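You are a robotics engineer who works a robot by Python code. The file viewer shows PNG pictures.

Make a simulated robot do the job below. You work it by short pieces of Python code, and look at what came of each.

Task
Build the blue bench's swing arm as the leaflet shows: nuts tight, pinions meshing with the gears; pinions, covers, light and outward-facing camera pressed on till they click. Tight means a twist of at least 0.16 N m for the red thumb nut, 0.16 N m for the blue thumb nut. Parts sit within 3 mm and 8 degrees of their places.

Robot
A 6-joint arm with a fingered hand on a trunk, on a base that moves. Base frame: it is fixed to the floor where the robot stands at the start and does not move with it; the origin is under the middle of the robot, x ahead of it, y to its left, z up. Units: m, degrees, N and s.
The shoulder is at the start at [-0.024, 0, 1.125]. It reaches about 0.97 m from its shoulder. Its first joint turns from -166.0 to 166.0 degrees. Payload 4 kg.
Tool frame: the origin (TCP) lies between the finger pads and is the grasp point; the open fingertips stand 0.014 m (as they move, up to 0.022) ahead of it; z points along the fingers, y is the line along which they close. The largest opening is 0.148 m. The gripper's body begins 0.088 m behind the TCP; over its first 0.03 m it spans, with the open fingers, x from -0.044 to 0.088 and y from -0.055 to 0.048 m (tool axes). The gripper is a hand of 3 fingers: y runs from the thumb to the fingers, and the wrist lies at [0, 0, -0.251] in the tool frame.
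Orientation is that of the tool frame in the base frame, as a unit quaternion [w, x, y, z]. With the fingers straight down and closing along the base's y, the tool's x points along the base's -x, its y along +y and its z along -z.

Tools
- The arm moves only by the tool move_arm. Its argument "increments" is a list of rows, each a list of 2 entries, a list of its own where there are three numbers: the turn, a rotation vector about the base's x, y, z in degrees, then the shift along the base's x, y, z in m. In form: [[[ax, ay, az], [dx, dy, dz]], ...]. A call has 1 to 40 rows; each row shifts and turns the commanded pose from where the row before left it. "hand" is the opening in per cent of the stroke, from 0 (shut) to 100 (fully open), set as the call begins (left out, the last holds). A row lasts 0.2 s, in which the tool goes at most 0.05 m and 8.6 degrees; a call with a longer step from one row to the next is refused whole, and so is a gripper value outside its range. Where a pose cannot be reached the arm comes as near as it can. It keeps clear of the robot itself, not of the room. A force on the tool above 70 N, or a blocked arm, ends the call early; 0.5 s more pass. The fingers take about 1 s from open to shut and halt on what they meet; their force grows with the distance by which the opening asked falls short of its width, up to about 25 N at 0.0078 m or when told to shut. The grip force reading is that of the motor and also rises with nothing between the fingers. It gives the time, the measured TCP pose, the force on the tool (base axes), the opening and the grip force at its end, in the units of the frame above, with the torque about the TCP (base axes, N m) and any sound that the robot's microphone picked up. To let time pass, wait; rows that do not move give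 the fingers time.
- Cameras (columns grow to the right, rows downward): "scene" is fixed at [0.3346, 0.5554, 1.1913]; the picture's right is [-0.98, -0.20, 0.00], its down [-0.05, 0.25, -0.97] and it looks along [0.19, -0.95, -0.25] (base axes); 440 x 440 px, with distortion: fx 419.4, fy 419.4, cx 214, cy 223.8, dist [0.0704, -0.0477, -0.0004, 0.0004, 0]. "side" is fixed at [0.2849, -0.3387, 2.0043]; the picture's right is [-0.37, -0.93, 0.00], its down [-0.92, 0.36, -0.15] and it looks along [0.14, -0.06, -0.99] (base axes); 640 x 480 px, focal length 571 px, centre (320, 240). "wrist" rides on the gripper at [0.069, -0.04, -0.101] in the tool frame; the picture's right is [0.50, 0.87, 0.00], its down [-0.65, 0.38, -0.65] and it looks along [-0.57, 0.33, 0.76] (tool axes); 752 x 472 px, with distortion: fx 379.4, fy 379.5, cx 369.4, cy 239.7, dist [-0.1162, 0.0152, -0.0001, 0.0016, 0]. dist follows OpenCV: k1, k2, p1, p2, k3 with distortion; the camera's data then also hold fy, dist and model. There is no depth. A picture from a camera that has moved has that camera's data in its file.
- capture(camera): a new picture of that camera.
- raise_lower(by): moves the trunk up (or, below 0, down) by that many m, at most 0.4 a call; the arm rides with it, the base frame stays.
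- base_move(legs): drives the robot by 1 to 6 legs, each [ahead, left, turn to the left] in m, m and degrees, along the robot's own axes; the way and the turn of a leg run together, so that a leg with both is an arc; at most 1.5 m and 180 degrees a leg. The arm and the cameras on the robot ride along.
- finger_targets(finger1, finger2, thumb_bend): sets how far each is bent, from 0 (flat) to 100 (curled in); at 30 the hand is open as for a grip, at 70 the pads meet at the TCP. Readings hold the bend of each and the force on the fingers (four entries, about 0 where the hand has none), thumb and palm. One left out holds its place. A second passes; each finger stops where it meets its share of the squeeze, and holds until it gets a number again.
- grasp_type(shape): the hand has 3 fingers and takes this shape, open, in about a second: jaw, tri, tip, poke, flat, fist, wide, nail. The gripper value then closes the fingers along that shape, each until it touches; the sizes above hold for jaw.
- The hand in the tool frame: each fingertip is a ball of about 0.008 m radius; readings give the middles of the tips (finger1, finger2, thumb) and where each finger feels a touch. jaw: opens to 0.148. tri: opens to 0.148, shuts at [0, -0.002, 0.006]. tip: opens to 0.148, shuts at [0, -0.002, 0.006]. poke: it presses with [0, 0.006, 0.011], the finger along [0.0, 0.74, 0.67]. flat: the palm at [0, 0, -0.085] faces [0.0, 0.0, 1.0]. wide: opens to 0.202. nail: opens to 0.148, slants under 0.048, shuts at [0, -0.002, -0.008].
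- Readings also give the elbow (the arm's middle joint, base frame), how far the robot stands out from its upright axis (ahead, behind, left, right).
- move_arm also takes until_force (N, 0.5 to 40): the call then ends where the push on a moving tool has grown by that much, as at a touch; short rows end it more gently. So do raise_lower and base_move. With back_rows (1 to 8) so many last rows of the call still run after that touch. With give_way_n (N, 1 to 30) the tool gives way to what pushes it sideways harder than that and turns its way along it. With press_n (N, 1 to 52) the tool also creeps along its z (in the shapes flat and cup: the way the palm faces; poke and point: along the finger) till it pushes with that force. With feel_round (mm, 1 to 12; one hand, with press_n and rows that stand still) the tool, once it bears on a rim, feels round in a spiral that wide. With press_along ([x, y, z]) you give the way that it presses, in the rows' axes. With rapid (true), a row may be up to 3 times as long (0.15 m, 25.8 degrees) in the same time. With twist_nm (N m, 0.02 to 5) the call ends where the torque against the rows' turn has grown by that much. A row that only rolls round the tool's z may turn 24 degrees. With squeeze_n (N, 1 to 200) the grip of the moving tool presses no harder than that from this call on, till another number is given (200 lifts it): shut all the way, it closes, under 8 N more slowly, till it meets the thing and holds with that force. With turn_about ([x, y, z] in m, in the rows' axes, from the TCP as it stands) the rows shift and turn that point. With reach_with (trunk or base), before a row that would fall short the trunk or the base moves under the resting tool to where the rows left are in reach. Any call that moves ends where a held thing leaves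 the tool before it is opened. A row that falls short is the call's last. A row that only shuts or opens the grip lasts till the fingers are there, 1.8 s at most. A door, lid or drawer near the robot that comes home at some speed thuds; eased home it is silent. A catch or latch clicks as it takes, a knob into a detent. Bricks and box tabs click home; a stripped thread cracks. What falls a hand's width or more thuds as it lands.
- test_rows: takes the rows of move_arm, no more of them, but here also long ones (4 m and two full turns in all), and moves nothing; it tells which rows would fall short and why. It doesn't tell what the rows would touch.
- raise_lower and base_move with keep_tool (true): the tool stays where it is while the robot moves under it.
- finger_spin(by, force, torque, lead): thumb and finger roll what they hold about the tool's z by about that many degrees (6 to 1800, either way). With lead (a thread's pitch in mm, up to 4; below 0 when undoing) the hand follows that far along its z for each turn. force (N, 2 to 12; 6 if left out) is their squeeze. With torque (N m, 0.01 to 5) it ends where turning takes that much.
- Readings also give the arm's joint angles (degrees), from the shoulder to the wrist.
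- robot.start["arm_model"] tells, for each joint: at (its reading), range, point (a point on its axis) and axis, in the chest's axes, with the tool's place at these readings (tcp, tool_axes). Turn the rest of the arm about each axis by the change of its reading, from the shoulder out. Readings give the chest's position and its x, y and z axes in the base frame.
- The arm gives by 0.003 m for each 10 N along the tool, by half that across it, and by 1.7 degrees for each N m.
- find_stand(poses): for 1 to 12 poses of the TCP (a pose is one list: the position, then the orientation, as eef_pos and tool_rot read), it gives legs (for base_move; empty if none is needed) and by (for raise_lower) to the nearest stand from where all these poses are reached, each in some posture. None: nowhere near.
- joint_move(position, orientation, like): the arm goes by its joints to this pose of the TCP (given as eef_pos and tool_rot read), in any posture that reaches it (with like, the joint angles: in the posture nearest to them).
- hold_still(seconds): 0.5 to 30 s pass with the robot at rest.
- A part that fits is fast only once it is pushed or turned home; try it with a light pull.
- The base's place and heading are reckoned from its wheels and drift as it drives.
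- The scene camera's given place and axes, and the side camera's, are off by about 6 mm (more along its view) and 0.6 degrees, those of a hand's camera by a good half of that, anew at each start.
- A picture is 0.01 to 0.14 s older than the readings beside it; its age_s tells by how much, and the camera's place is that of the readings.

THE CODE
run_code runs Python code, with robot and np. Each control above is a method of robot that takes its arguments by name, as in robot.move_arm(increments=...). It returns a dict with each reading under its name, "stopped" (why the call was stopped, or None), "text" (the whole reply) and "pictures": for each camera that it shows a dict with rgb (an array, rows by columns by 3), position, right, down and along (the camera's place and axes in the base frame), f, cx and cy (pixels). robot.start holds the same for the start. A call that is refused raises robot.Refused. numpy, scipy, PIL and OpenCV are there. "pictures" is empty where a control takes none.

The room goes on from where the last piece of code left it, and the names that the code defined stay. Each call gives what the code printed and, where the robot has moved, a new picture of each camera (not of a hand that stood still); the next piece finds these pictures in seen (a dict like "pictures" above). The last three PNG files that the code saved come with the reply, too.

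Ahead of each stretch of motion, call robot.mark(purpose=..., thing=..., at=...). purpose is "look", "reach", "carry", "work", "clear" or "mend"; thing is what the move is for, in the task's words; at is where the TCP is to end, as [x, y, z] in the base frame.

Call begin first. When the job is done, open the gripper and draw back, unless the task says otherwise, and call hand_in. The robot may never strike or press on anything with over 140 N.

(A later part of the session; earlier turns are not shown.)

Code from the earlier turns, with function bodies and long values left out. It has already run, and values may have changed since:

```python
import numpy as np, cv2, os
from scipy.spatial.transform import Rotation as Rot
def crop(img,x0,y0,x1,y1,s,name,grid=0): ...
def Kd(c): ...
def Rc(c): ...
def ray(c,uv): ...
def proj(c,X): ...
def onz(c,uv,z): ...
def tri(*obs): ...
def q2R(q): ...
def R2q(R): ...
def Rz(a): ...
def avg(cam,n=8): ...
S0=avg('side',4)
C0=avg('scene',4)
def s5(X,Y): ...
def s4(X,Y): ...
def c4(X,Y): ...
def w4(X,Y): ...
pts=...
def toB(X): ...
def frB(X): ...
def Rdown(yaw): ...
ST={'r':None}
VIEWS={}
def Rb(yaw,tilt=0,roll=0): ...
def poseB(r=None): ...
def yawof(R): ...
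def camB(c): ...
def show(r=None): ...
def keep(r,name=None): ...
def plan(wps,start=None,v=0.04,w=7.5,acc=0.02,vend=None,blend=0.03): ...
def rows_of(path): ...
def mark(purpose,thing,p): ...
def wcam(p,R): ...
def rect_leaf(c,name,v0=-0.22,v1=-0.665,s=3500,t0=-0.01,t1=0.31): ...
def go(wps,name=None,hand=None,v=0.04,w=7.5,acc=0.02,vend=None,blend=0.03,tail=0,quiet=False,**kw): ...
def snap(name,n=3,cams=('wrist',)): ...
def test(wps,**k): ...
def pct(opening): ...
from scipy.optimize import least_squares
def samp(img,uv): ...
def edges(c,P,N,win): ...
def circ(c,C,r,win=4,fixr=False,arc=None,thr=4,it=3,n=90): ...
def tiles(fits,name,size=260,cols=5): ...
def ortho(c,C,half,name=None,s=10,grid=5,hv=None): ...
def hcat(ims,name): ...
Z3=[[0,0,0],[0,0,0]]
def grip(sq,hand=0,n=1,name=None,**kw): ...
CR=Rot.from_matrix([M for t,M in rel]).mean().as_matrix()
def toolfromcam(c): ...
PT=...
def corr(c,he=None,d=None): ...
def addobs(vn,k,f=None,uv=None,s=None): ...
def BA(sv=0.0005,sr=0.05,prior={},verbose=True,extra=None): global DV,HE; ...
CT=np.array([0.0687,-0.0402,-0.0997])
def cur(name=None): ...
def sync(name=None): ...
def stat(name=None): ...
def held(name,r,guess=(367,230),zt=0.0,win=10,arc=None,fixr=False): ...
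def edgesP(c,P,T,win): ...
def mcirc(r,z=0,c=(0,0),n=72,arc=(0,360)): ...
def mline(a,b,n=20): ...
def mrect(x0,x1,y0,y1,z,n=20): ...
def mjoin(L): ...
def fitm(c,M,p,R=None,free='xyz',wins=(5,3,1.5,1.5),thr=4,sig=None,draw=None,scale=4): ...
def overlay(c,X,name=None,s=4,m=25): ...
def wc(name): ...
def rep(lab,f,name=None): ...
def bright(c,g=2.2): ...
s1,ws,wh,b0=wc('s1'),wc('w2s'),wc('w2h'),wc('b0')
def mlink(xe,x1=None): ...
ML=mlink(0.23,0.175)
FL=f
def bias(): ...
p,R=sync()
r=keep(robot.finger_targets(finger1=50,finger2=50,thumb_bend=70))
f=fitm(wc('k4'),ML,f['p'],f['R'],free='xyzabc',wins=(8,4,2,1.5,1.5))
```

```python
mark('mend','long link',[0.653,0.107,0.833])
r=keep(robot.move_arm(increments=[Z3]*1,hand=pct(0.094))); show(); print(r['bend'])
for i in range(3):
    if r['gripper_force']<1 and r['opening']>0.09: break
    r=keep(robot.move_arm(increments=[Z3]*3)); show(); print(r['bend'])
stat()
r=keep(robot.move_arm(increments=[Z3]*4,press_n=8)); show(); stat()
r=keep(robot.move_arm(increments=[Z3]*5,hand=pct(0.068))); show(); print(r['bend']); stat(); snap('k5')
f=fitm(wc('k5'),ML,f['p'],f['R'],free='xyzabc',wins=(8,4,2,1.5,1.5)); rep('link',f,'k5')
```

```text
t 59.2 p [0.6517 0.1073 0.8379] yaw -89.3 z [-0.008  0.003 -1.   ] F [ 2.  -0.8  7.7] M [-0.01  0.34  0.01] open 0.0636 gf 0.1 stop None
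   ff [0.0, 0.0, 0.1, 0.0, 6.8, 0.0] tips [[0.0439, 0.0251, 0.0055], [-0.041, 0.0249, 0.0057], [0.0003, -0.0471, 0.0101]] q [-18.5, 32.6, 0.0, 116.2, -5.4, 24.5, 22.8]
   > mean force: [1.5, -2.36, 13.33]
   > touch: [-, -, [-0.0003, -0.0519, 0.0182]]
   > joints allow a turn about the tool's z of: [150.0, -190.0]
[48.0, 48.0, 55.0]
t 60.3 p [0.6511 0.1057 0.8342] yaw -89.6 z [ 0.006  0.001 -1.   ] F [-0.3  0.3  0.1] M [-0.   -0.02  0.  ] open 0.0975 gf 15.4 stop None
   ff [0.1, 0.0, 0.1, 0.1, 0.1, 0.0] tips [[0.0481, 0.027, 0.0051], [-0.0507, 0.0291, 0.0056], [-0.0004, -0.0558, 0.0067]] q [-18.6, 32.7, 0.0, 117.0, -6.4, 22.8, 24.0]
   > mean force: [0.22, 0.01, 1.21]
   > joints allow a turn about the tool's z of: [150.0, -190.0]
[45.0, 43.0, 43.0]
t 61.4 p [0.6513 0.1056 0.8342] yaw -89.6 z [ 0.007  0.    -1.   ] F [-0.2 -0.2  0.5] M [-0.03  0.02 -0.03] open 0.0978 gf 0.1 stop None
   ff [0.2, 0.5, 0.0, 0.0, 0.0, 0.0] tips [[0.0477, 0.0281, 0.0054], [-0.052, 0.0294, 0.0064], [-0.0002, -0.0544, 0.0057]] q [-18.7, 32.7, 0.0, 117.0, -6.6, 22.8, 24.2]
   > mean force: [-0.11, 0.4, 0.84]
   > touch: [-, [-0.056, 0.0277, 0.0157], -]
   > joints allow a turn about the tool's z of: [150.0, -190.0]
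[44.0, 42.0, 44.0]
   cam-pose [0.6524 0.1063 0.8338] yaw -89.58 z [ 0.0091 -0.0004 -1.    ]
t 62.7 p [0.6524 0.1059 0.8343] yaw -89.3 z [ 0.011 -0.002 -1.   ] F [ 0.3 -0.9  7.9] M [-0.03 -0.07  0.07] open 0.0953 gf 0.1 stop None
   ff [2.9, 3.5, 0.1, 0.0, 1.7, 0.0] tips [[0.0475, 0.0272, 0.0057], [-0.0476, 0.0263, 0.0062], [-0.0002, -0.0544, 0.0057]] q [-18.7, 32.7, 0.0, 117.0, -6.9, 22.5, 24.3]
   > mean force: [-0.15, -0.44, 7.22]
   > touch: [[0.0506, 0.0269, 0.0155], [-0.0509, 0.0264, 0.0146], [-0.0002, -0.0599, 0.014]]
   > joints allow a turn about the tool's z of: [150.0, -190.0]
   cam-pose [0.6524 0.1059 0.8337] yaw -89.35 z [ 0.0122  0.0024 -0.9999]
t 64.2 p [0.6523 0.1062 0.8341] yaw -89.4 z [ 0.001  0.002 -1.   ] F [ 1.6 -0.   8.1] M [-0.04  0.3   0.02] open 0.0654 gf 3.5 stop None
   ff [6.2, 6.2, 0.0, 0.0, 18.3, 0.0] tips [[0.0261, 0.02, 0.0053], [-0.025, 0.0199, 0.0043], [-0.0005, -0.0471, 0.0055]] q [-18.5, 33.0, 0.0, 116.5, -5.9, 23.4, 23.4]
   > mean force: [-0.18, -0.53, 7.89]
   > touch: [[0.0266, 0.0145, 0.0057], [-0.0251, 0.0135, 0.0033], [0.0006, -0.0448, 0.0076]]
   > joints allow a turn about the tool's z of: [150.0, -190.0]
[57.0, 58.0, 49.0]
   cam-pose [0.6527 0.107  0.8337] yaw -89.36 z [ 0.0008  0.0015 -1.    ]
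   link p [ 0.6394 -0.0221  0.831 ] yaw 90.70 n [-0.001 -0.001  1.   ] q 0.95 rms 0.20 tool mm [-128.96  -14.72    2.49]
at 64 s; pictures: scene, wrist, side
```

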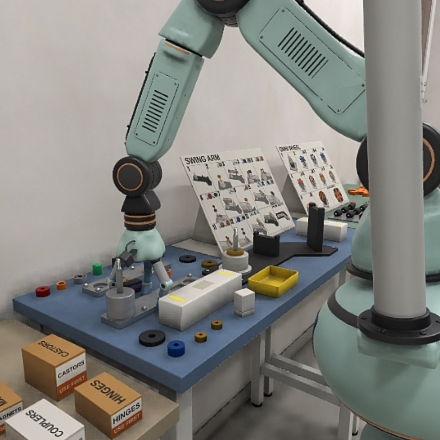

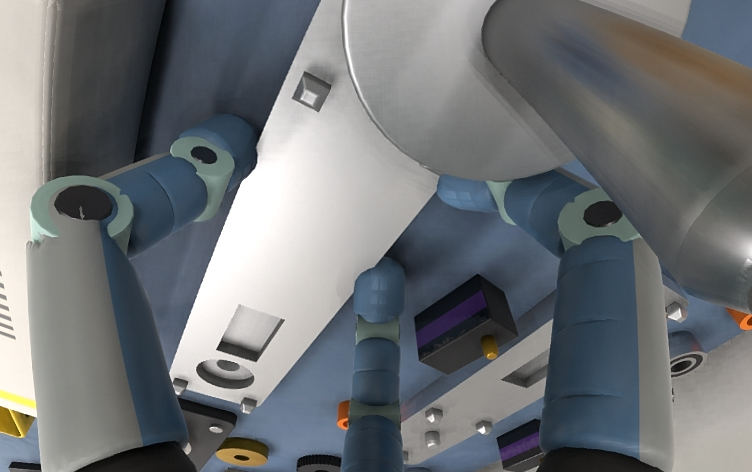

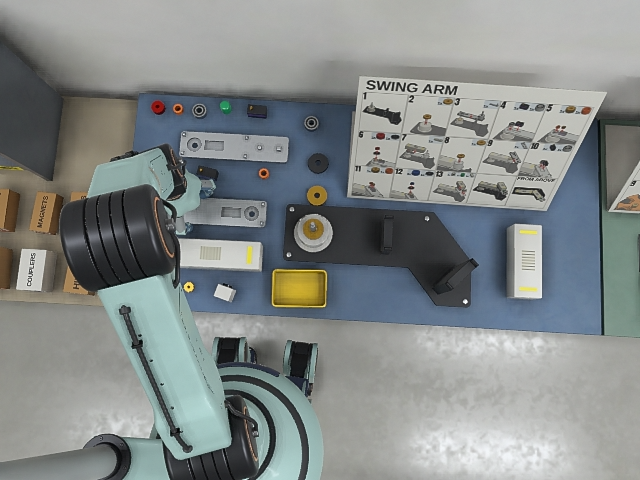

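```python
p,R=sync()
mark('carry','long link',[0.594,-0.284,0.891])
r=go([(p+[0,0,0.013],None)],'k6',v=0.003,acc=0.002,vend=0.002,tail=4); stat()
f6=fitm(wc('k6'),ML,f['p']+[0,0,0.007],f['R'],free='xyzabc',wins=(12,6,3,1.5,1.5),draw='a.png',scale=2.5); rep('link',f6,'k6')
```

```text
t 66.3 p [0.6511 0.1071 0.8461] yaw -89.4 z [ 0.003 -0.002 -1.   ] F [ 0.3  0.  -5.7] M [-0.03 -0.06  0.  ] open 0.0695 gf 5.0 stop None
   ff [4.3, 4.5, 0.0, 0.1, 8.8, 0.1] tips [[0.0329, 0.0208, 0.0063], [-0.0319, 0.0196, 0.0048], [-0.0005, -0.0471, 0.0055]] q [-18.6, 31.4, 0.0, 116.9, -5.9, 24.5, 23.4]
   > mean force: [-0.07, 0.05, -4.4]
   > touch: [[0.0331, 0.015, 0.0053], [-0.0318, 0.0143, 0.0054], [-0.0001, -0.0412, 0.0062]]
   > joints allow a turn about the tool's z of: [150.0, -190.0]
   read-cmd mm [-1.6  0.1 -0.6]
   cam-pose [0.6528 0.1076 0.8441] yaw -89.49 z [ 0.0015  0.0028 -1.    ]
   link p [ 0.6389 -0.0216  0.8414] yaw 90.20 n [0.001 0.011 1.   ] q 0.94 rms 0.21 tool mm [-129.03  -15.13    2.29]
at 66 s; pictures: scene, wrist, side, a.png
```

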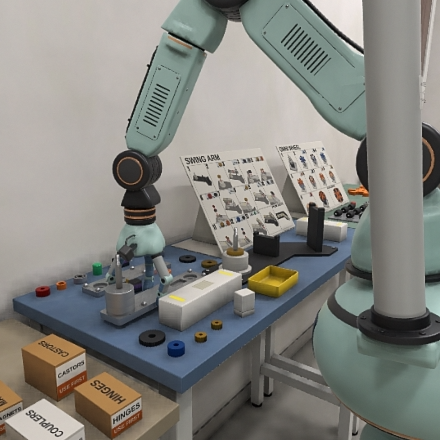

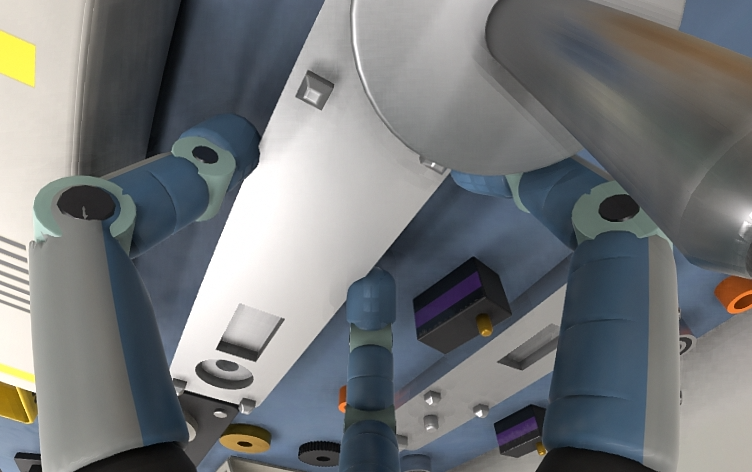

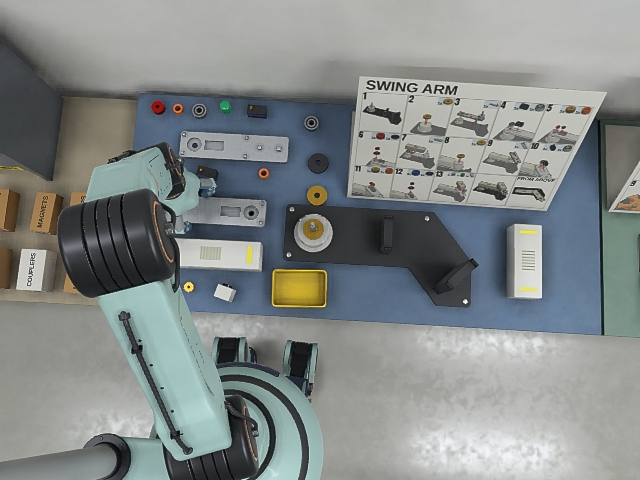

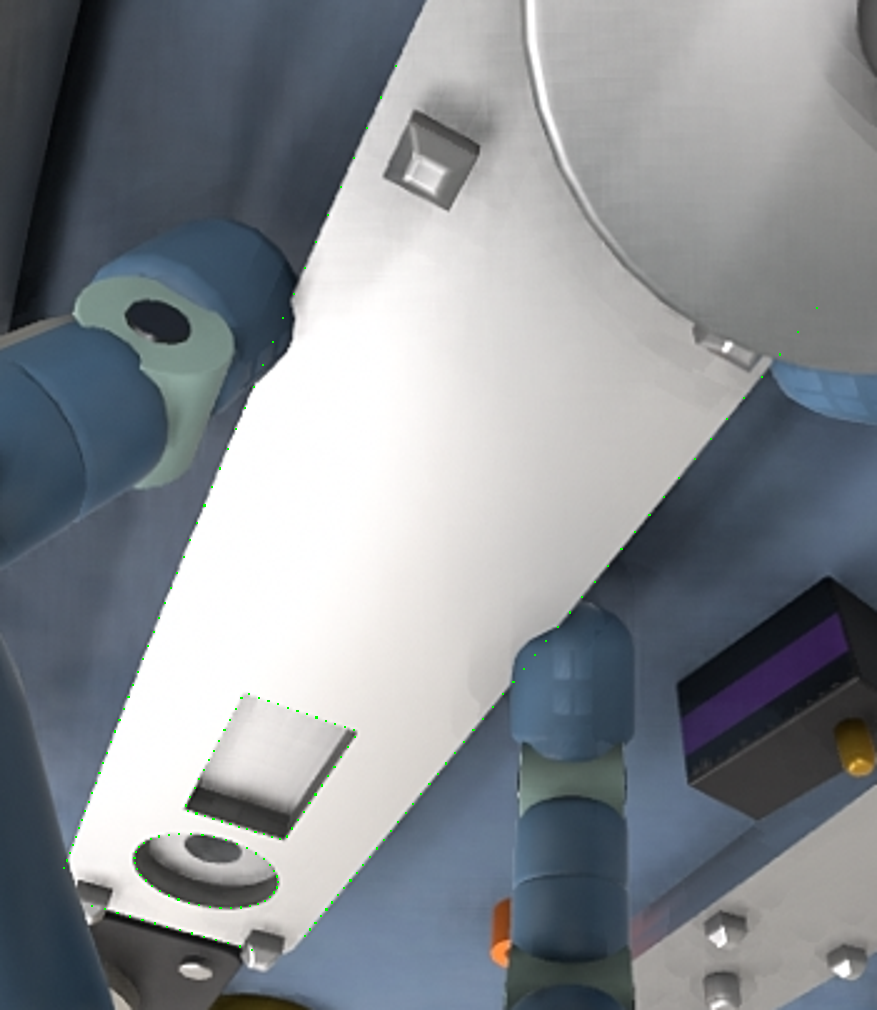

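```python
p,R=sync(); tL=R.T@(f6['p']-p); RL=R.T@f6['R']
wp=[([p[0],p[1],0.905],Rb(-89.5)),([0.635,0.05,0.97],Rb(-115)),([0.585,-0.12,0.97],Rb(-190)),([0.552,-0.284,0.963],Rb(-269.7))]
test(wp,v=0.03,w=6.5,acc=0.006)
r=go(wp,'k7',v=0.03,w=6.5,acc=0.006,vend=0.004); stat()
p,R=cur('k7')
f7=fitm(wc('k7'),ML,p+R@tL,R@RL,free='xyzabc',wins=(6,3,1.5,1.5),draw='a.png',scale=2.5); rep('link',f7,'k7')
```

```text
36 every row is in reach
fingertips at the last pose, as now bent (base frame): [[0.346, -0.512, 0.957], [0.374, -0.453, 0.958], [0.422, -0.51, 0.957]]
t 73.8 p [ 0.5508 -0.2793  0.9651] yaw 93.3 z [ 0.001  0.002 -1.   ] F [ 0.3  0.3 -0.1] M [ 0.03 -0.02 -0.05] open 0.0679 gf 0.1 stop stopped in row 36: the held thing left the tool; the commanded pose is now the measured one
   ff [0.0, 0.0, 0.1, 0.1, 0.0, 0.0] tips [[0.0358, 0.0201, 0.0059], [-0.0364, 0.0201, 0.006], [0.0, -0.0406, 0.0063]] q [38.8, 13.3, 0.0, 123.0, 7.8, 38.0, 132.1]
   > joints allow a turn about the tool's z of: [40.0, -300.0]
   > stopped in row 36: the held thing left the tool; the commanded pose is now the measured one
   read-cmd mm [0. 0. 0.]
   cam-pose [ 0.5513 -0.2798  0.9646] yaw 93.24 z [ 0.0009 -0.0008 -1.    ]
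   link p [ 0.557  -0.1493  0.963 ] yaw -86.31 n [ 0.044 -0.049  0.998] q 0.31 rms 0.37 tool mm [-129.96  -13.      1.47]
at 74 s; pictures: scene, wrist, side, a.png
```

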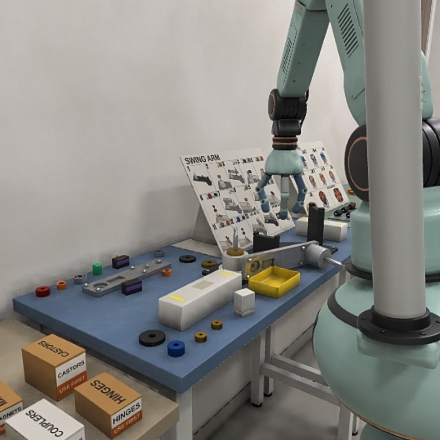

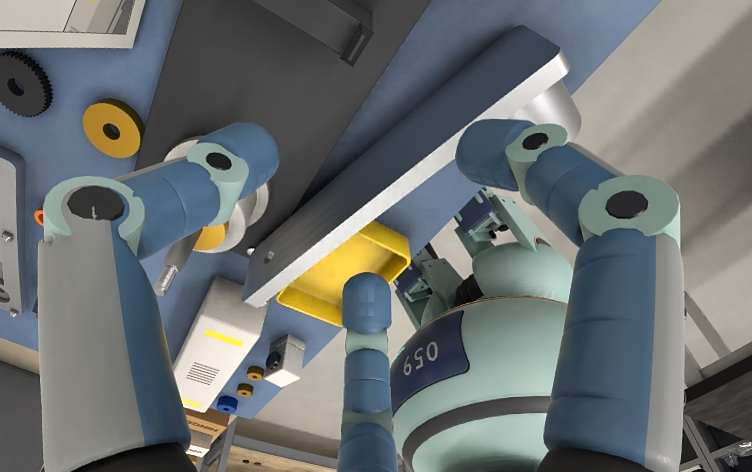

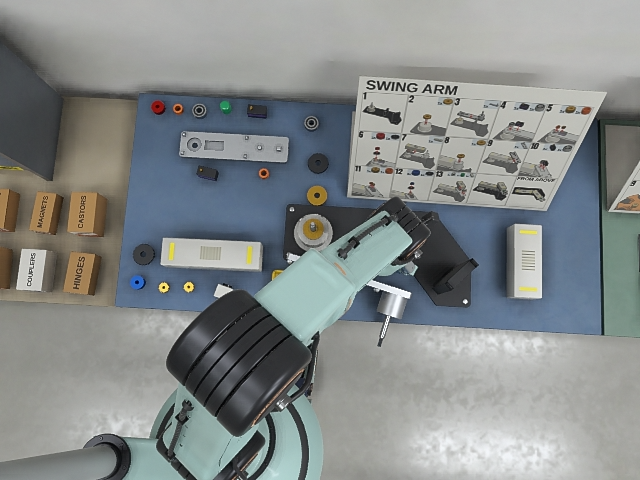

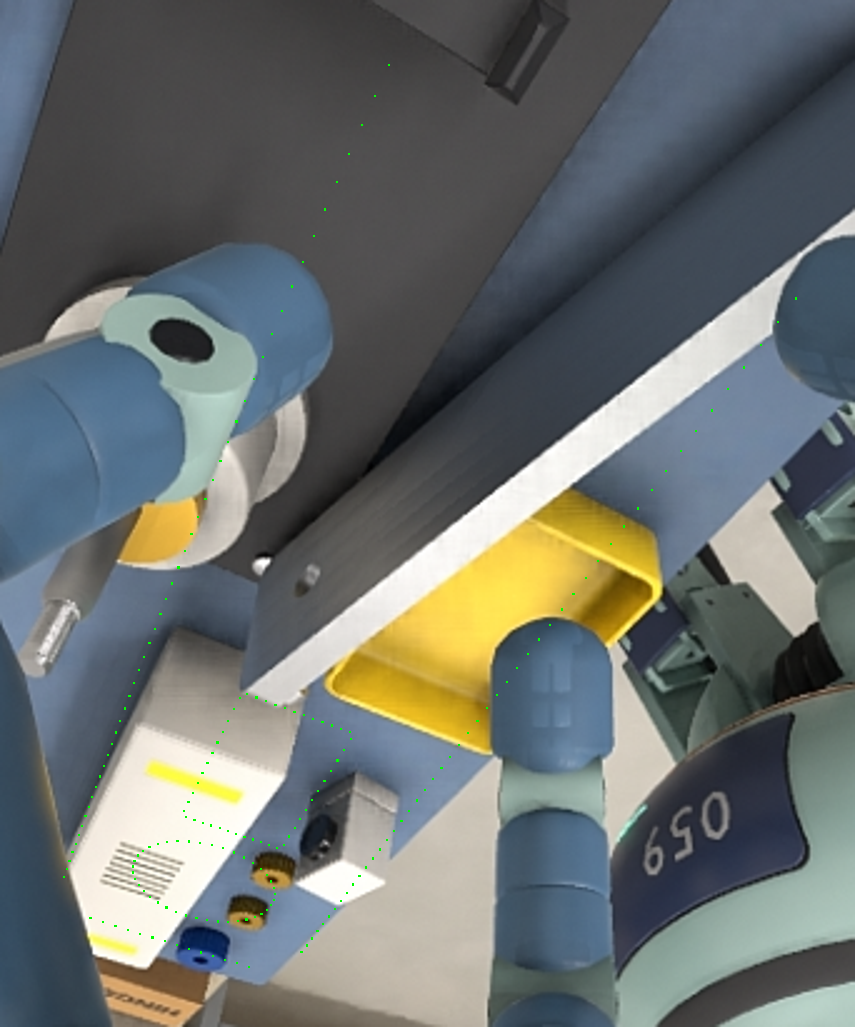

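```python
V=snap('d1',3,('wrist','side','scene'))
crop(V['scene']['rgb'],200,200,370,320,8,'a.png',grid=10)
crop(V['wrist']['rgb'],200,0,640,400,3,'b.png',grid=20)
crop(V['side']['rgb'],250,190,490,360,5,'c.png',grid=10)
```

```text
at 74 s; pictures: a.png, b.png, c.png
```

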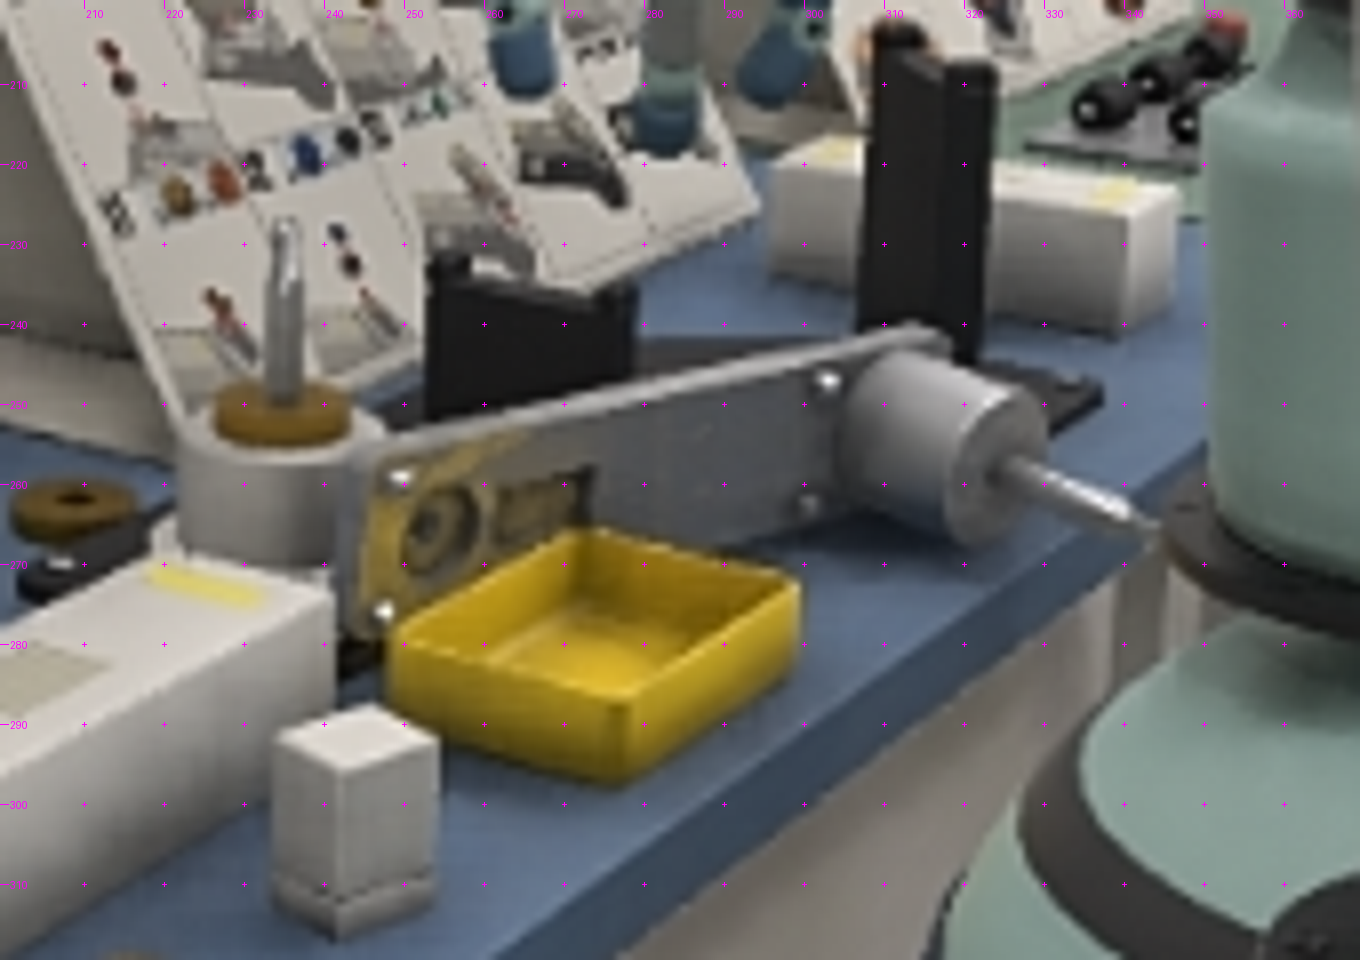

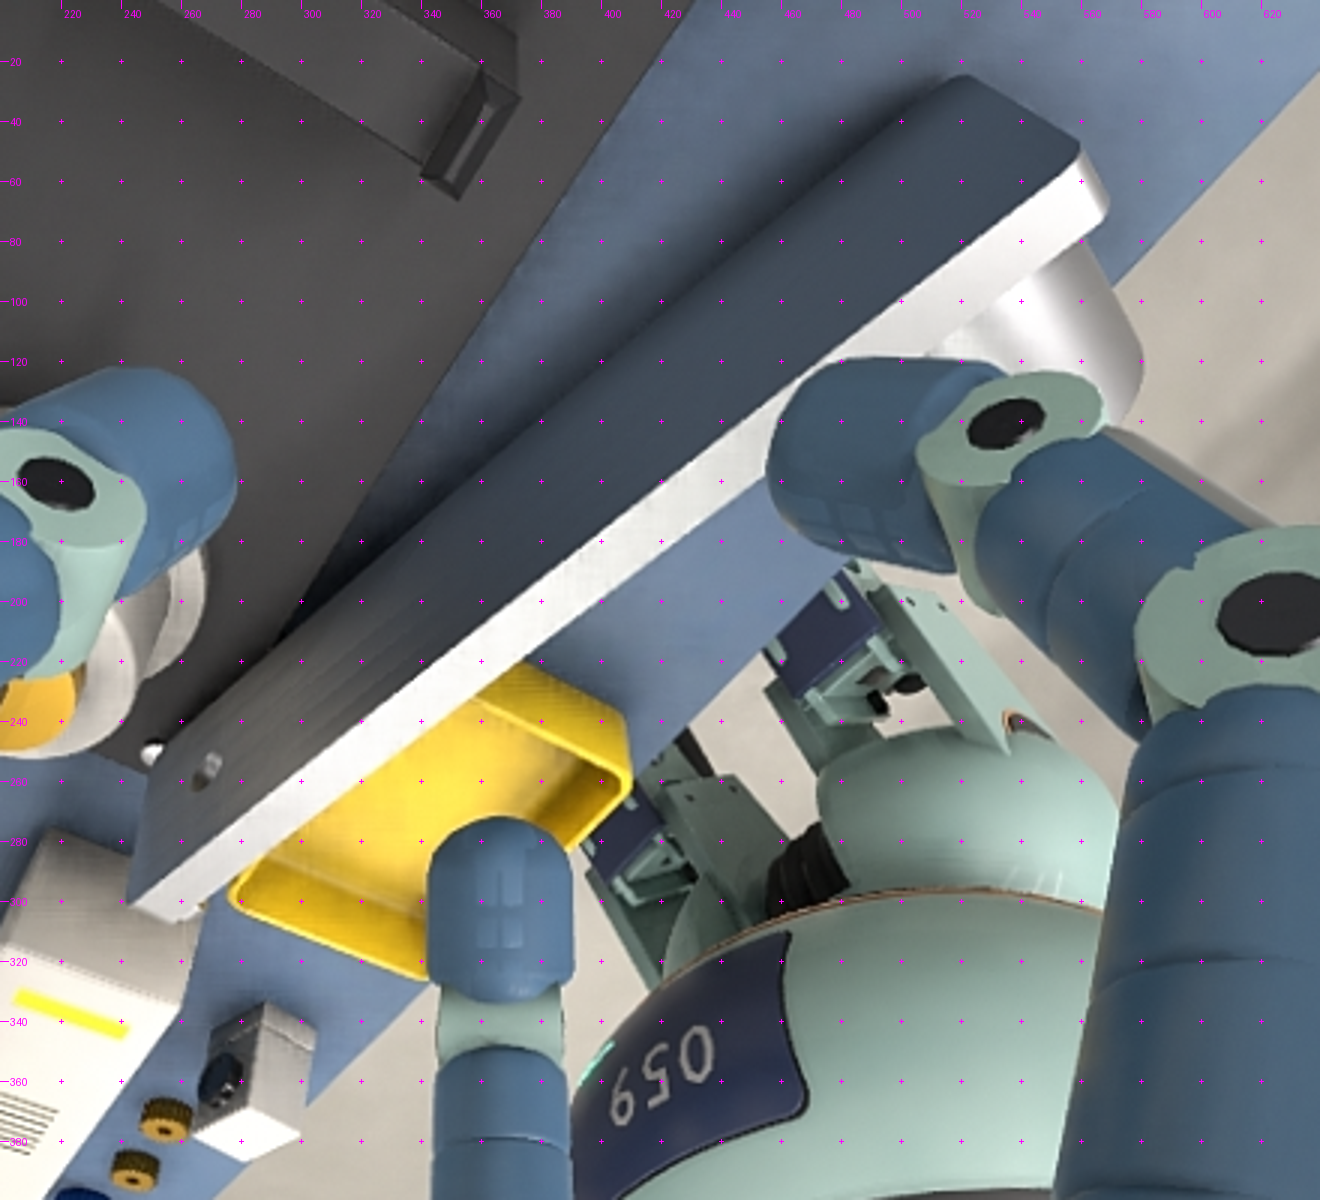

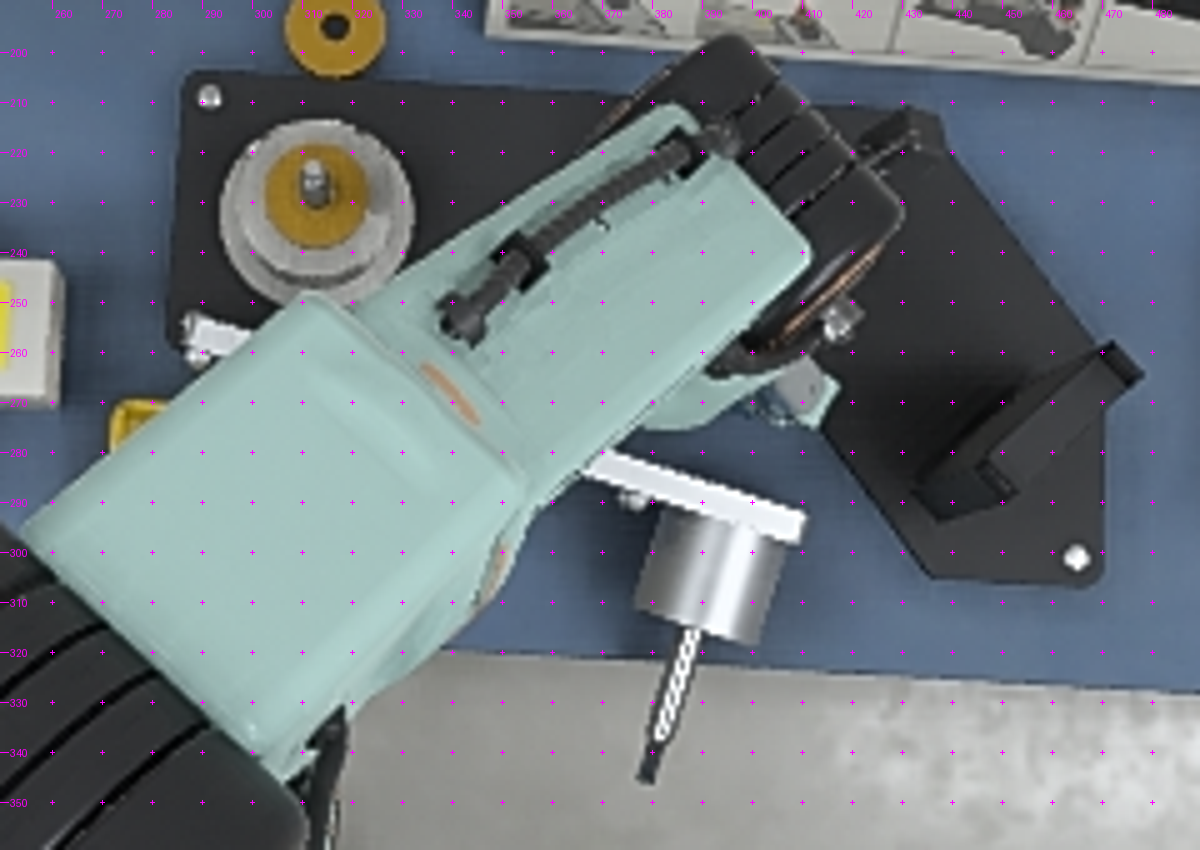

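```python
cor=[(PT['wash1'],pts['wash1']),(PT['wash2'],pts['wash2']),(PT['red'],pts['red']),(PT['sp1'],pts['sp1']),(PT['sp2'],pts['sp2']),
([0.6066,-0.1555,0.9325],pts['shaft1top']),([0.6066,-0.1555,0.8695],pts['shaft1base']),([0.6475,0.1786,0.9405],pts['shaft2top']),([0.7555,-0.1555,0.8285],pts['gearB']),
([0.6537,-0.3911,0.828],(s4(668,153),None)),([0.654,-0.1085,0.828],(s4(128,117),c4(828,324))),(onz(b0,(292.5,12),0.828),(s4(821,486),c4(1336,232)))]
def calib(c,obs):
    def f(d):
        cc=corr(c,np.zeros(6),d); return np.r_[np.concatenate([(proj(cc,np.array(X))-uv)/0.5 for X,uv in obs]),d[:3]/0.012,d[3:]/0.012]
    s=least_squares(f,np.zeros(6),x_scale=1e-3,loss='soft_l1'); print(s.x[:3]*1000,np.degrees(s.x[3:]),(f(s.x)[:-6]*0.5).round(1)); return s.x
DS=calib(camB(S0),[(X,o[0]) for X,o in cor]); DC=calib(camB(C0),[(X,o[1]) for X,o in cor if o[1] is not None])
def sc(name): return corr(VIEWS[name]['side'],np.zeros(6),DS)
def cc(name): return corr(VIEWS[name]['scene'],np.zeros(6),DC)
w,s,c=wc('d1'),sc('d1'),cc('d1')
def sd(X,Y): return (250+X/5-.5,190+Y/5-.5)
def cd(X,Y): return (200+X/8-.5,200+Y/8-.5)
def wd(X,Y): return (200+X/3-.5,Y/3-.5)
print('shaft tip',tri((s,sd(646,780)),(c,cd(1150,528))))
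print('shaft base',tri((s,sd(693,629)),(c,cd(1000,466))))
# link pose from point features: link frame x along, z = top normal, +y = upper edge
obs=[(s,sd(646,780),(0.2,0,0.108)),(c,cd(1150,528),(0.2,0,0.108)),(s,sd(693,629),(0.2,0,0.045)),(c,cd(1000,466),(0.2,0,0.045)),
(c,cd(402,475),(-0.0235,0.0205,0.005)),(c,cd(384,611),(-0.0235,-0.0205,0.005)),(c,cd(828,380),(0.160,0.0205,0.005)),(c,cd(808,503),(0.160,-0.0205,0.005)),(c,cd(440,528),(0,0,0)),
(w,wd(206,772),(0,0,-0.012)),(w,wd(1080,146),(0.2285,0.0265,-0.012)),(w,wd(965,74),(0.2285,-0.0265,-0.012)),(w,wd(129,902),(-0.0285,0.0265,-0.012)),(s,sd(806,513),(0.2285,0.0265,-0.012)),(s,sd(188,312),(-0.0285,0.0265,-0.012))]
R0=Rz(-15)@np.array([[0,0,-1],[-1,0,0],[0,1,0.]])
def f(x):
    R=Rot.from_rotvec(x[3:]).as_matrix()@R0; return np.concatenate([proj(cam,x[:3]+R@np.array(X))-uv for cam,uv,X in obs])
so=least_squares(f,[0.53,-0.13,0.85,0,0,0],x_scale=1e-3,loss='soft_l1'); print(f(so.x).round(1))
PD=so.x[:3]; RD=Rot.from_rotvec(so.x[3:]).as_matrix()@R0; print(PD,RD)
Mb=mjoin([mline((-0.024,0.028,-0.012),(0.224,0.028,-0.012),60),mline((-0.024,0.028,0),(0.15,0.028,0),40),mline((0.02,-0.028,-0.012),(0.224,-0.028,-0.012),40),mline((0.23,-0.022,-0.012),(0.23,0.022,-0.012),15),mcirc(0.0063,-0.012,n=16)])
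fd=fitm(w,Mb,PD,RD,free='xyzabc',wins=(3,2,1.5),draw='a.png',scale=3,sig=[0.001]*3+[0.01]*3); print(fd['p'],fd['R'],fd['q'])
for nm,X in dict(hubtop=(0.2,0,0.045),hubbase=(0.2,0,0),tip=(0.2,0,0.108),lowend=(0.225,-0.028,-0.012),lowhole=(-0.025,-0.028,-0.006)).items(): print(nm,fd['p']+fd['R']@X, PD+RD@X)
```

```text
[11.7735  2.8813 -0.694 ] [0.0189 0.1996 0.4445] [ 0.   0.1  0.1  0.2  0.1  0.1 -0.2 -0.2 -0.   0.  -0.1 -0.3  0.1 -0.4 -1.  -0.1  0.3  1.3  0.2  0.   0.6 -0.  -0.4 -0.1]
[0.3626 3.6336 0.5368] [-0.3134  0.3381  0.3755] [-0.1 -0.2  0.2  0.4 -0.2 -0.1 -0.  -0.1  0.1  0.4  0.1  0.2 -0.2  0.3 -0.5 -0.2  0.9 -0.   0.9 -0.4 -0.8 -0.3]
shaft tip (array([ 0.3881, -0.3015,  0.8448]), [array([-0.6, -1.9]), array([1.7, 0.1])])
shaft base (array([ 0.4457, -0.3182,  0.8475]), [array([-0.1, -0.2]), array([0.1, 0. ])])
[ 0.8 -0.7  3.1  0.1  0.7 -0.7 -0.1 -0.  -0.4  2.   0.5  2.  -0.7  1.   0.   0.9  0.1  1.3  0.3  0.1  1.2  0.1 -0.8  0.5 -2.   0.9  2.2 -0.4  2.  -0.3]
[ 0.5387 -0.1367  0.8549] [[-0.2408 -0.047  -0.9694]
 [-0.9701 -0.02    0.242 ]
 [-0.0308  0.9987 -0.0407]]
[ 0.5388 -0.1362  0.8538] [[-0.2448 -0.0853 -0.9658]
 [-0.9688 -0.018   0.2472]
 [-0.0384  0.9962 -0.0783]] 0.9649122807017544
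hubtop [ 0.4464 -0.3188  0.8426] [ 0.4469 -0.3198  0.8469]
hubbase [ 0.4899 -0.33    0.8461] [ 0.4906 -0.3307  0.8487]
tip [ 0.3855 -0.3033  0.8377] [ 0.3859 -0.3045  0.8443]
lowend [ 0.4977 -0.3566  0.8182] [ 0.4975 -0.3573  0.8205]
lowhole [ 0.5531 -0.113   0.8274] [ 0.5519 -0.1133  0.8279]
at 74 s; pictures: a.png
```

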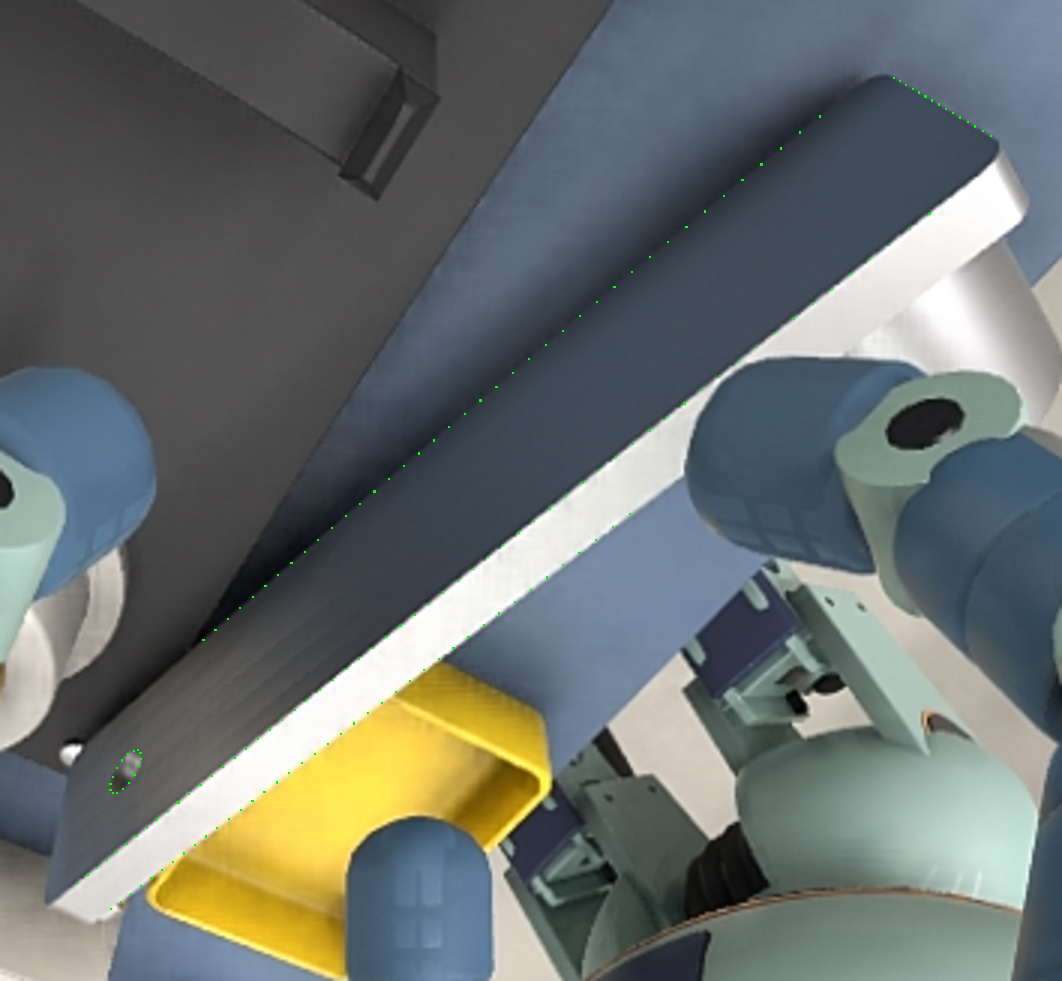

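```python
ct=dict(VIEWS['b0']['wrist']); ct['position']=CT; ct['right'],ct['down'],ct['along']=CR.T; ct=corr(ct)
def onplane(uv,phi,off):
    d=np.array([np.cos(np.radians(phi)),np.sin(np.radians(phi)),0]); n=np.array([-d[1],d[0],0]); n*=np.sign(n@CT)
    v=ray(ct,uv); t=(off-n@ct['position'])/(n@v); X=ct['position']+t*v; return np.array([X@d,X[2]])*1000
F1={82:((660,204),(630,109)),58.5:((657,203),(577,130)),41:((621,205),(531,143)),26.5:((579,210),(487,159)),14:((522,225),(437,179)),-33.5:((657,203),(533,153)),-25:((632,205),(505,168))}
TB={82:((76,203),(102,110)),59.6:((59,203),(167,139)),41:((97,202),(219,161)),24:((153,208),(270,181)),15.6:((203,220),(308,195)),-33.5:((81,203),(198,151)),-27:((103,204),(222,160))}
for nm,D,phi in (('f1',F1,30),('th',TB,-90)):
    for r_,(a,b) in D.items():
        A,B=onplane(a,phi,0.009),onplane(b,phi,0.0085); print(nm,r_,A.round(1),B.round(1),np.linalg.norm(A-B).round(1),np.linalg.norm(B-[abs(r_),6 if r_>0 else -7]).round(1))
```

```text
f1 82 [ 67.9 -46.1] [ 79.5 -13.4] 34.8 19.5
f1 58.5 [ 67.6 -45.6] [ 66.2 -12.3] 33.4 19.9
f1 41 [ 62.2 -42.6] [55.1 -9. ] 34.3 20.6
f1 26.5 [ 55.  -39.5] [43.1 -7.2] 34.4 21.2
f1 14 [ 43.6 -37.3] [28.2 -5.7] 35.1 18.4
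f1 -33.5 [ 67.6 -45.6] [ 54.  -13.6] 34.7 21.6
f1 -25 [ 63.8 -43.7] [ 46.1 -14.6] 34.0 22.5
th 82 [ 68.2 -45.5] [ 80.2 -13.7] 34.0 19.7
th 59.6 [ 70.6 -47.1] [ 63.2 -13.8] 34.1 20.1
th 41 [ 65.3 -43.2] [ 49.5 -13.4] 33.8 21.1
th 24 [ 55.9 -39. ] [ 35.4 -12.2] 33.7 21.5
th 15.6 [ 45.9 -36.7] [ 24.2 -10.9] 33.7 19.0
th -33.5 [ 67.5 -45. ] [ 55.3 -13.1] 34.2 22.6
th -27 [ 64.2 -43.1] [ 49.  -12.4] 34.3 22.6
at 74 s; pictures: none, as the robot has not moved
```

```python
lib7=r'''
def handpts(r,shape='jaw'):
    "spheres (tool axes): centres, radii, labels; r: tip radius in m (one or three)"
    rs=np.broadcast_to(r,3)*1000; P=[];Rr=[];Lb=[]
    for nm,phi,r_ in zip(('f1','f2','th'),(30,150,-90),rs):
        k=[8,14,26,41,59,82]
        if shape=='nail': pip=(np.interp(r_,[8,25,33.5,82],[52,64,68,68]),np.interp(r_,[8,25,33.5,82],[-40,-43.5,-45.5,-46])); dip=(np.interp(r_,[8,25,33.5,82],[29,47,54.5,80]),-14); tz=np.interp(r_,[8,27,33.5,82],[-8,-8,-6,6])
        else:
            pip=(np.interp(r_,k,[39,44.5,56,64,69,68]),np.interp(r_,k,[-36,-37,-39.5,-43,-46,-46])); tz=6
            dip=(np.interp(r_,k,[17,23,37,49.5,63,80]),np.interp(r_,k,[-10,-11,-12,-13.4,-13.8,-13.7])) if nm=='th' else (np.interp(r_,k,[22,28.2,43,55,66.5,79.5]),np.interp(r_,k,[-5,-5.7,-7.2,-9,-12.3,-13.4]))
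        d=np.array([np.cos(np.radians(phi)),np.sin(np.radians(phi)),0]); J=[(33,-88),pip,dip,(r_+1,tz-0.5)]
        for i,(lab,rad,n) in enumerate((('prox',10,7),('mid',9.5,5),('dist',9.5,3))):
            for t in np.linspace(0,1,n,endpoint=False):
                q=np.array(J[i])*(1-t)+np.array(J[i+1])*t; P.append(d*q[0]+[0,0,q[1]]); Rr.append(rad+(1.5 if i==1 and t==0 else 0)); Lb.append(nm+lab)
        P.append(d*(r_+1)+[0,0,tz-0.5]); Rr.append(8.7); Lb.append(nm+'tip')
    for a in range(0,360,30):
        d=np.array([np.cos(np.radians(a)),np.sin(np.radians(a)),0]); big=a in(30,150,270)
        P.append(d*(38 if big else 31)+[0,0,-101]);Rr.append(15);Lb.append('body')
        P.append(d*12+[0,0,-97]);Rr.append(12);Lb.append('palm')
    P+=[np.array(x,float) for x in([0,0,-125],[0,0,-160],[0,0,-195],[0,0,-251],[75,-43,-108],[56,-32,-110])]; Rr+=[43,35,48,62,18,7]; Lb+=['body','flange','flange','wrist','cam','cam']
    return np.array(P)/1000,np.array(Rr)/1000,Lb
def sbox(c,h,R=np.eye(3)):
    c=np.array(c);h=np.array(h)
    def f(X):
        q=np.abs((X-c)@R)-h; return np.linalg.norm(np.maximum(q,0),axis=1)+np.minimum(q.max(1),0)
    return f
def scyl(base,r,h,ax=(0,0,1)):
    base=np.array(base);ax=np.array(ax,float)
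    def f(X):
        d=X-base; z=d@ax; q=np.c_[np.linalg.norm(d-z[:,None]*ax,axis=1)-r,np.abs(z-h/2)-h/2]; return np.linalg.norm(np.maximum(q,0),axis=1)+np.minimum(q.max(1),0)
    return f
def clear(p,R,r,obs,shape='jaw',lim=0.012,out=True):
    P,Rr,Lb=handpts(r,shape); X=P@R.T+p; res={}
    for k,f in obs.items():
        d=f(X)-Rr; i=d.argmin(); res[k]=(d[i],Lb[i])
    s=' '.join('%s:%s %.1f'%(k,l,d*1000) for k,(d,l) in sorted(res.items(),key=lambda t:t[1][0]) if d<lim)
    if out: print('   clr',s)
    return res
def linkobs(p,R,nm='L',long=True):
    xe=0.23 if long else 0.2
    o={nm+'plate':sbox(p+R@[(xe-0.03)/2,0,-0.006],[(xe+0.03)/2,0.028,0.006],R)}
    if long: o.update({nm+'hub':scyl(p+R@[0.2,0,0],0.026,0.045,R[:,2]),nm+'sh':scyl(p+R@[0.2,0,0.045],0.006,0.045,R[:,2]),nm+'thr':scyl(p+R@[0.2,0,0.09],0.004,0.018,R[:,2])})
    return o
def Rx(a): return Rot.from_euler('x',a,degrees=True).as_matrix()
def Ry(a): return Rot.from_euler('y',a,degrees=True).as_matrix()
'''
open('lib7.py','w').write(lib7); exec(lib7)
la=np.array([-0.153,0,-0.258]);la/=np.linalg.norm(la); RLf=np.c_[la,[0,1,0],np.cross(la,[0,1,0])]
FIX=dict(bench=sbox([0.663,-0.25,0.805],[0.23,0.5,0.015]),wall=sbox([1.008,0,1],[0.1,2,1]),
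 leaf=sbox([0.7655,-0.437,0.949],[0.151,0.213,0.002],RLf),plate=sbox([0.607,-0.25,0.823],[0.059,0.153,0.003]),
 hub1=scyl([0.607,-0.1553,0.826],0.032,0.0435),sh1=scyl([0.607,-0.1553,0.869],0.006,0.063),
 sup1=sbox([0.607,-0.305,0.852],[0.035,0.008,0.0255]),lip1a=sbox([0.639,-0.305,0.8825],[0.003,0.008,0.005]),lip1b=sbox([0.575,-0.305,0.8825],[0.003,0.008,0.005]),
 sup2=sbox([0.5265,-0.4385,0.884],[0.008,0.035,0.0585],Rz(45)),lip2a=sbox(np.array([0.5265,-0.4385,0.9475])+Rz(45)@[0,0.032,0],[0.008,0.003,0.005],Rz(45)),lip2b=sbox(np.array([0.5265,-0.4385,0.9475])+Rz(45)@[0,-0.032,0],[0.008,0.003,0.005],Rz(45)),
 tray=sbox([0.485,-0.14,0.8325],[0.039,0.055,0.0125]))
PDm=(PD+fd['p'])/2+[0,0,0.0006]; RDm=RD
# link frame in its final place, and hand relative to the link
RF=Rz(-90); PF=np.array([0.607,-0.1553,0.8895])
def hubgrasp(b,lean,depth,up):
    "hand pose in the link frame"
    Rw=Ry(b)@Rx(lean)@Rb(-270); Rl=RF.T@Rw
    return np.array([0.2,up,0.045-depth])-Rl@[0,0,0.006],Rl
for b,lean,depth,up in [(10,6,0.022,0.004),(15,6,0.022,0.002),(15,6,0.022,0.005),(20,6,0.022,0.003),(20,6,0.020,0.005),(25,6,0.02,0.003)]:
    t,Rl=hubgrasp(b,lean,depth,up); p_=PDm+RDm@t; R_=RDm@Rl
    print(b,lean,depth,up,p_,R_[:,2].round(2))
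    clear(p_,R_,0.040,{**FIX,**linkobs(PDm,RDm)})
```

```text
10 6 0.022 0.004 [ 0.4622 -0.3242  0.8526] [ 0.98 -0.13 -0.13]
   clr bench:f1mid -4.8 Lhub:f2tip 3.8 Lthr:body 7.5
15 6 0.022 0.002 [ 0.4624 -0.3242  0.8511] [ 0.97 -0.13 -0.21]
   clr bench:f1dist -5.4 Lhub:f2tip 4.3 Lplate:thtip 10.1 Lthr:body 10.3
15 6 0.022 0.005 [ 0.4623 -0.3242  0.8541] [ 0.97 -0.13 -0.21]
   clr bench:f1dist -2.4 Lhub:f2tip 3.1 Lthr:body 11.6
20 6 0.022 0.003 [ 0.4625 -0.3242  0.8526] [ 0.95 -0.12 -0.3 ]
   clr bench:f1dist -2.9 Lhub:f2tip 3.5 Lplate:thtip 7.9
20 6 0.02 0.005 [ 0.4605 -0.3238  0.8546] [ 0.95 -0.12 -0.3 ]
   clr bench:f1dist -1.0 Lhub:f2tip 2.8 Lplate:thtip 10.7
25 6 0.02 0.003 [ 0.4607 -0.3238  0.853 ] [ 0.92 -0.11 -0.38]
   clr bench:f1dist -1.4 Lhub:f2tip 3.2 Lplate:thtip 6.1
at 74 s; pictures: none, as the robot has not moved
```

```python
import itertools
OB={**FIX,**linkobs(PDm,RDm)}
def hubgrasp(b,lean,depth,up,roll=0,side=0):
    Rw=Ry(b)@Rx(lean)@Rb(-270+roll); Rl=RF.T@Rw
    return np.array([0.2+side,up,0.045-depth])-Rl@[0,0,0.006],Rl
best=[]
for b,up,roll,r_ in itertools.product([14,18,22],[0.004,0.006,0.008,0.01],[-4,-2,0,2,4],[0.038,0.04,0.042]):
    t,Rl=hubgrasp(b,6,0.022,up,roll); res=clear(PDm+RDm@t,RDm@Rl,r_,{k:OB[k] for k in('bench','Lhub')},out=False)
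    best.append((min(v[0] for v in res.values()),b,up,roll,r_,res))
for b in (14,18,22):
  for up in (0.004,0.006,0.008,0.01):
    print(max([x for x in best if x[1]==b and x[2]==up],key=lambda x:x[0]))
t,Rl=hubgrasp(18,6,0.022,0.008,2); pg=PDm+RDm@t; Rg=RDm@Rl; n=RDm[:,2]
sync()
wp=[([0.47,-0.33,0.97],Rot.from_rotvec(0.5*Rot.from_matrix(Rg@ST['cmd'][1].T).as_rotvec()).as_matrix()@ST['cmd'][1]),(pg+n*0.04+[0,0,0.05],Rg),(pg+n*0.04+[0,0,0.006],Rg),(pg,Rg)]
test(wp)
pf=PF+RF@t; Rf=RF@Rl
test(wp+[(pg+[0,0,0.06],Rg),(pf+[-0.03,0,0.07],Rf)],v=0.049,w=8.5,acc=0.05,vend=0.05)
```

```text
(np.float64(-0.0012916542924649495), 14, 0.004, 4, 0.038, {'bench': (np.float64(-0.0012916542924649495), 'f2dist'), 'Lhub': (np.float64(0.0012692528311854141), 'f2tip')})
(np.float64(0.0006554348537194908), 14, 0.006, 2, 0.038, {'bench': (np.float64(0.0006663048904458017), 'f1dist'), 'Lhub': (np.float64(0.0006554348537194908), 'f2tip')})
(np.float64(0.0018800339659698316), 14, 0.008, 2, 0.04, {'bench': (np.float64(0.0019027769780627039), 'f1dist'), 'Lhub': (np.float64(0.0018800339659698316), 'f2tip')})
(np.float64(0.003167402525074404), 14, 0.01, 2, 0.042, {'bench': (np.float64(0.003233174184115695), 'f1dist'), 'Lhub': (np.float64(0.003167402525074404), 'f2tip')})
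(np.float64(0.0004891643678128447), 18, 0.004, 4, 0.038, {'bench': (np.float64(0.0004891643678128447), 'f2dist'), 'Lhub': (np.float64(0.0009678541478969939), 'f2tip')})
(np.float64(0.0017671624944530454), 18, 0.006, 4, 0.04, {'bench': (np.float64(0.0017671624944530454), 'f2dist'), 'Lhub': (np.float64(0.0020559224219501328), 'f2tip')})
(np.float64(0.0031408035252145864), 18, 0.008, 4, 0.042, {'bench': (np.float64(0.0031408035252145864), 'f2dist'), 'Lhub': (np.float64(0.003210394850820062), 'f2tip')})
(np.float64(0.002961206183030588), 18, 0.01, 2, 0.042, {'bench': (np.float64(0.004339235616694881), 'f1dist'), 'Lhub': (np.float64(0.002961206183030588), 'f2tip')})
(np.float64(0.0017073889425337167), 22, 0.004, 4, 0.04, {'bench': (np.float64(0.0017073889425337167), 'f2dist'), 'Lhub': (np.float64(0.0025418677557614254), 'f2tip')})
(np.float64(0.0031264071127902974), 22, 0.006, 4, 0.042, {'bench': (np.float64(0.0031264071127902974), 'f2dist'), 'Lhub': (np.float64(0.0036364747428457335), 'f2tip')})
(np.float64(0.0033001125836953256), 22, 0.008, 2, 0.042, {'bench': (np.float64(0.003557275691828588), 'f1dist'), 'Lhub': (np.float64(0.0033001125836953256), 'f2tip')})
(np.float64(0.0032005771160875073), 22, 0.01, 0, 0.042, {'bench': (np.float64(0.0040178521450525365), 'f1dist'), 'Lhub': (np.float64(0.0032005771160875073), 'f2tip')})
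15 would fall short: row 8, 9, 10 (row 8: joint 3 at its end (1 is at the shoulder); short by 0.008 m and 4.0 degrees; another posture of the arm reaches the last pose; with reach_with the robot looks for a place from which the rows are in reach)
fingertips at the last pose, as now bent (base frame): [[0.264, -0.518, 0.837], [0.303, -0.458, 0.838], [0.297, -0.498, 0.896]]
24 would fall short: row 7, 8 (row 7: joint 3 at its end (1 is at the shoulder); short by 0.016 m and 7.0 degrees; another posture of the arm reaches the last pose; with reach_with the robot looks for a place from which the rows are in reach)
fingertips at the last pose, as now bent (base frame): [[0.349, -0.593, 0.986], [0.379, -0.528, 0.994], [0.417, -0.583, 0.971]]
at 74 s; pictures: scene, wrist, side
```

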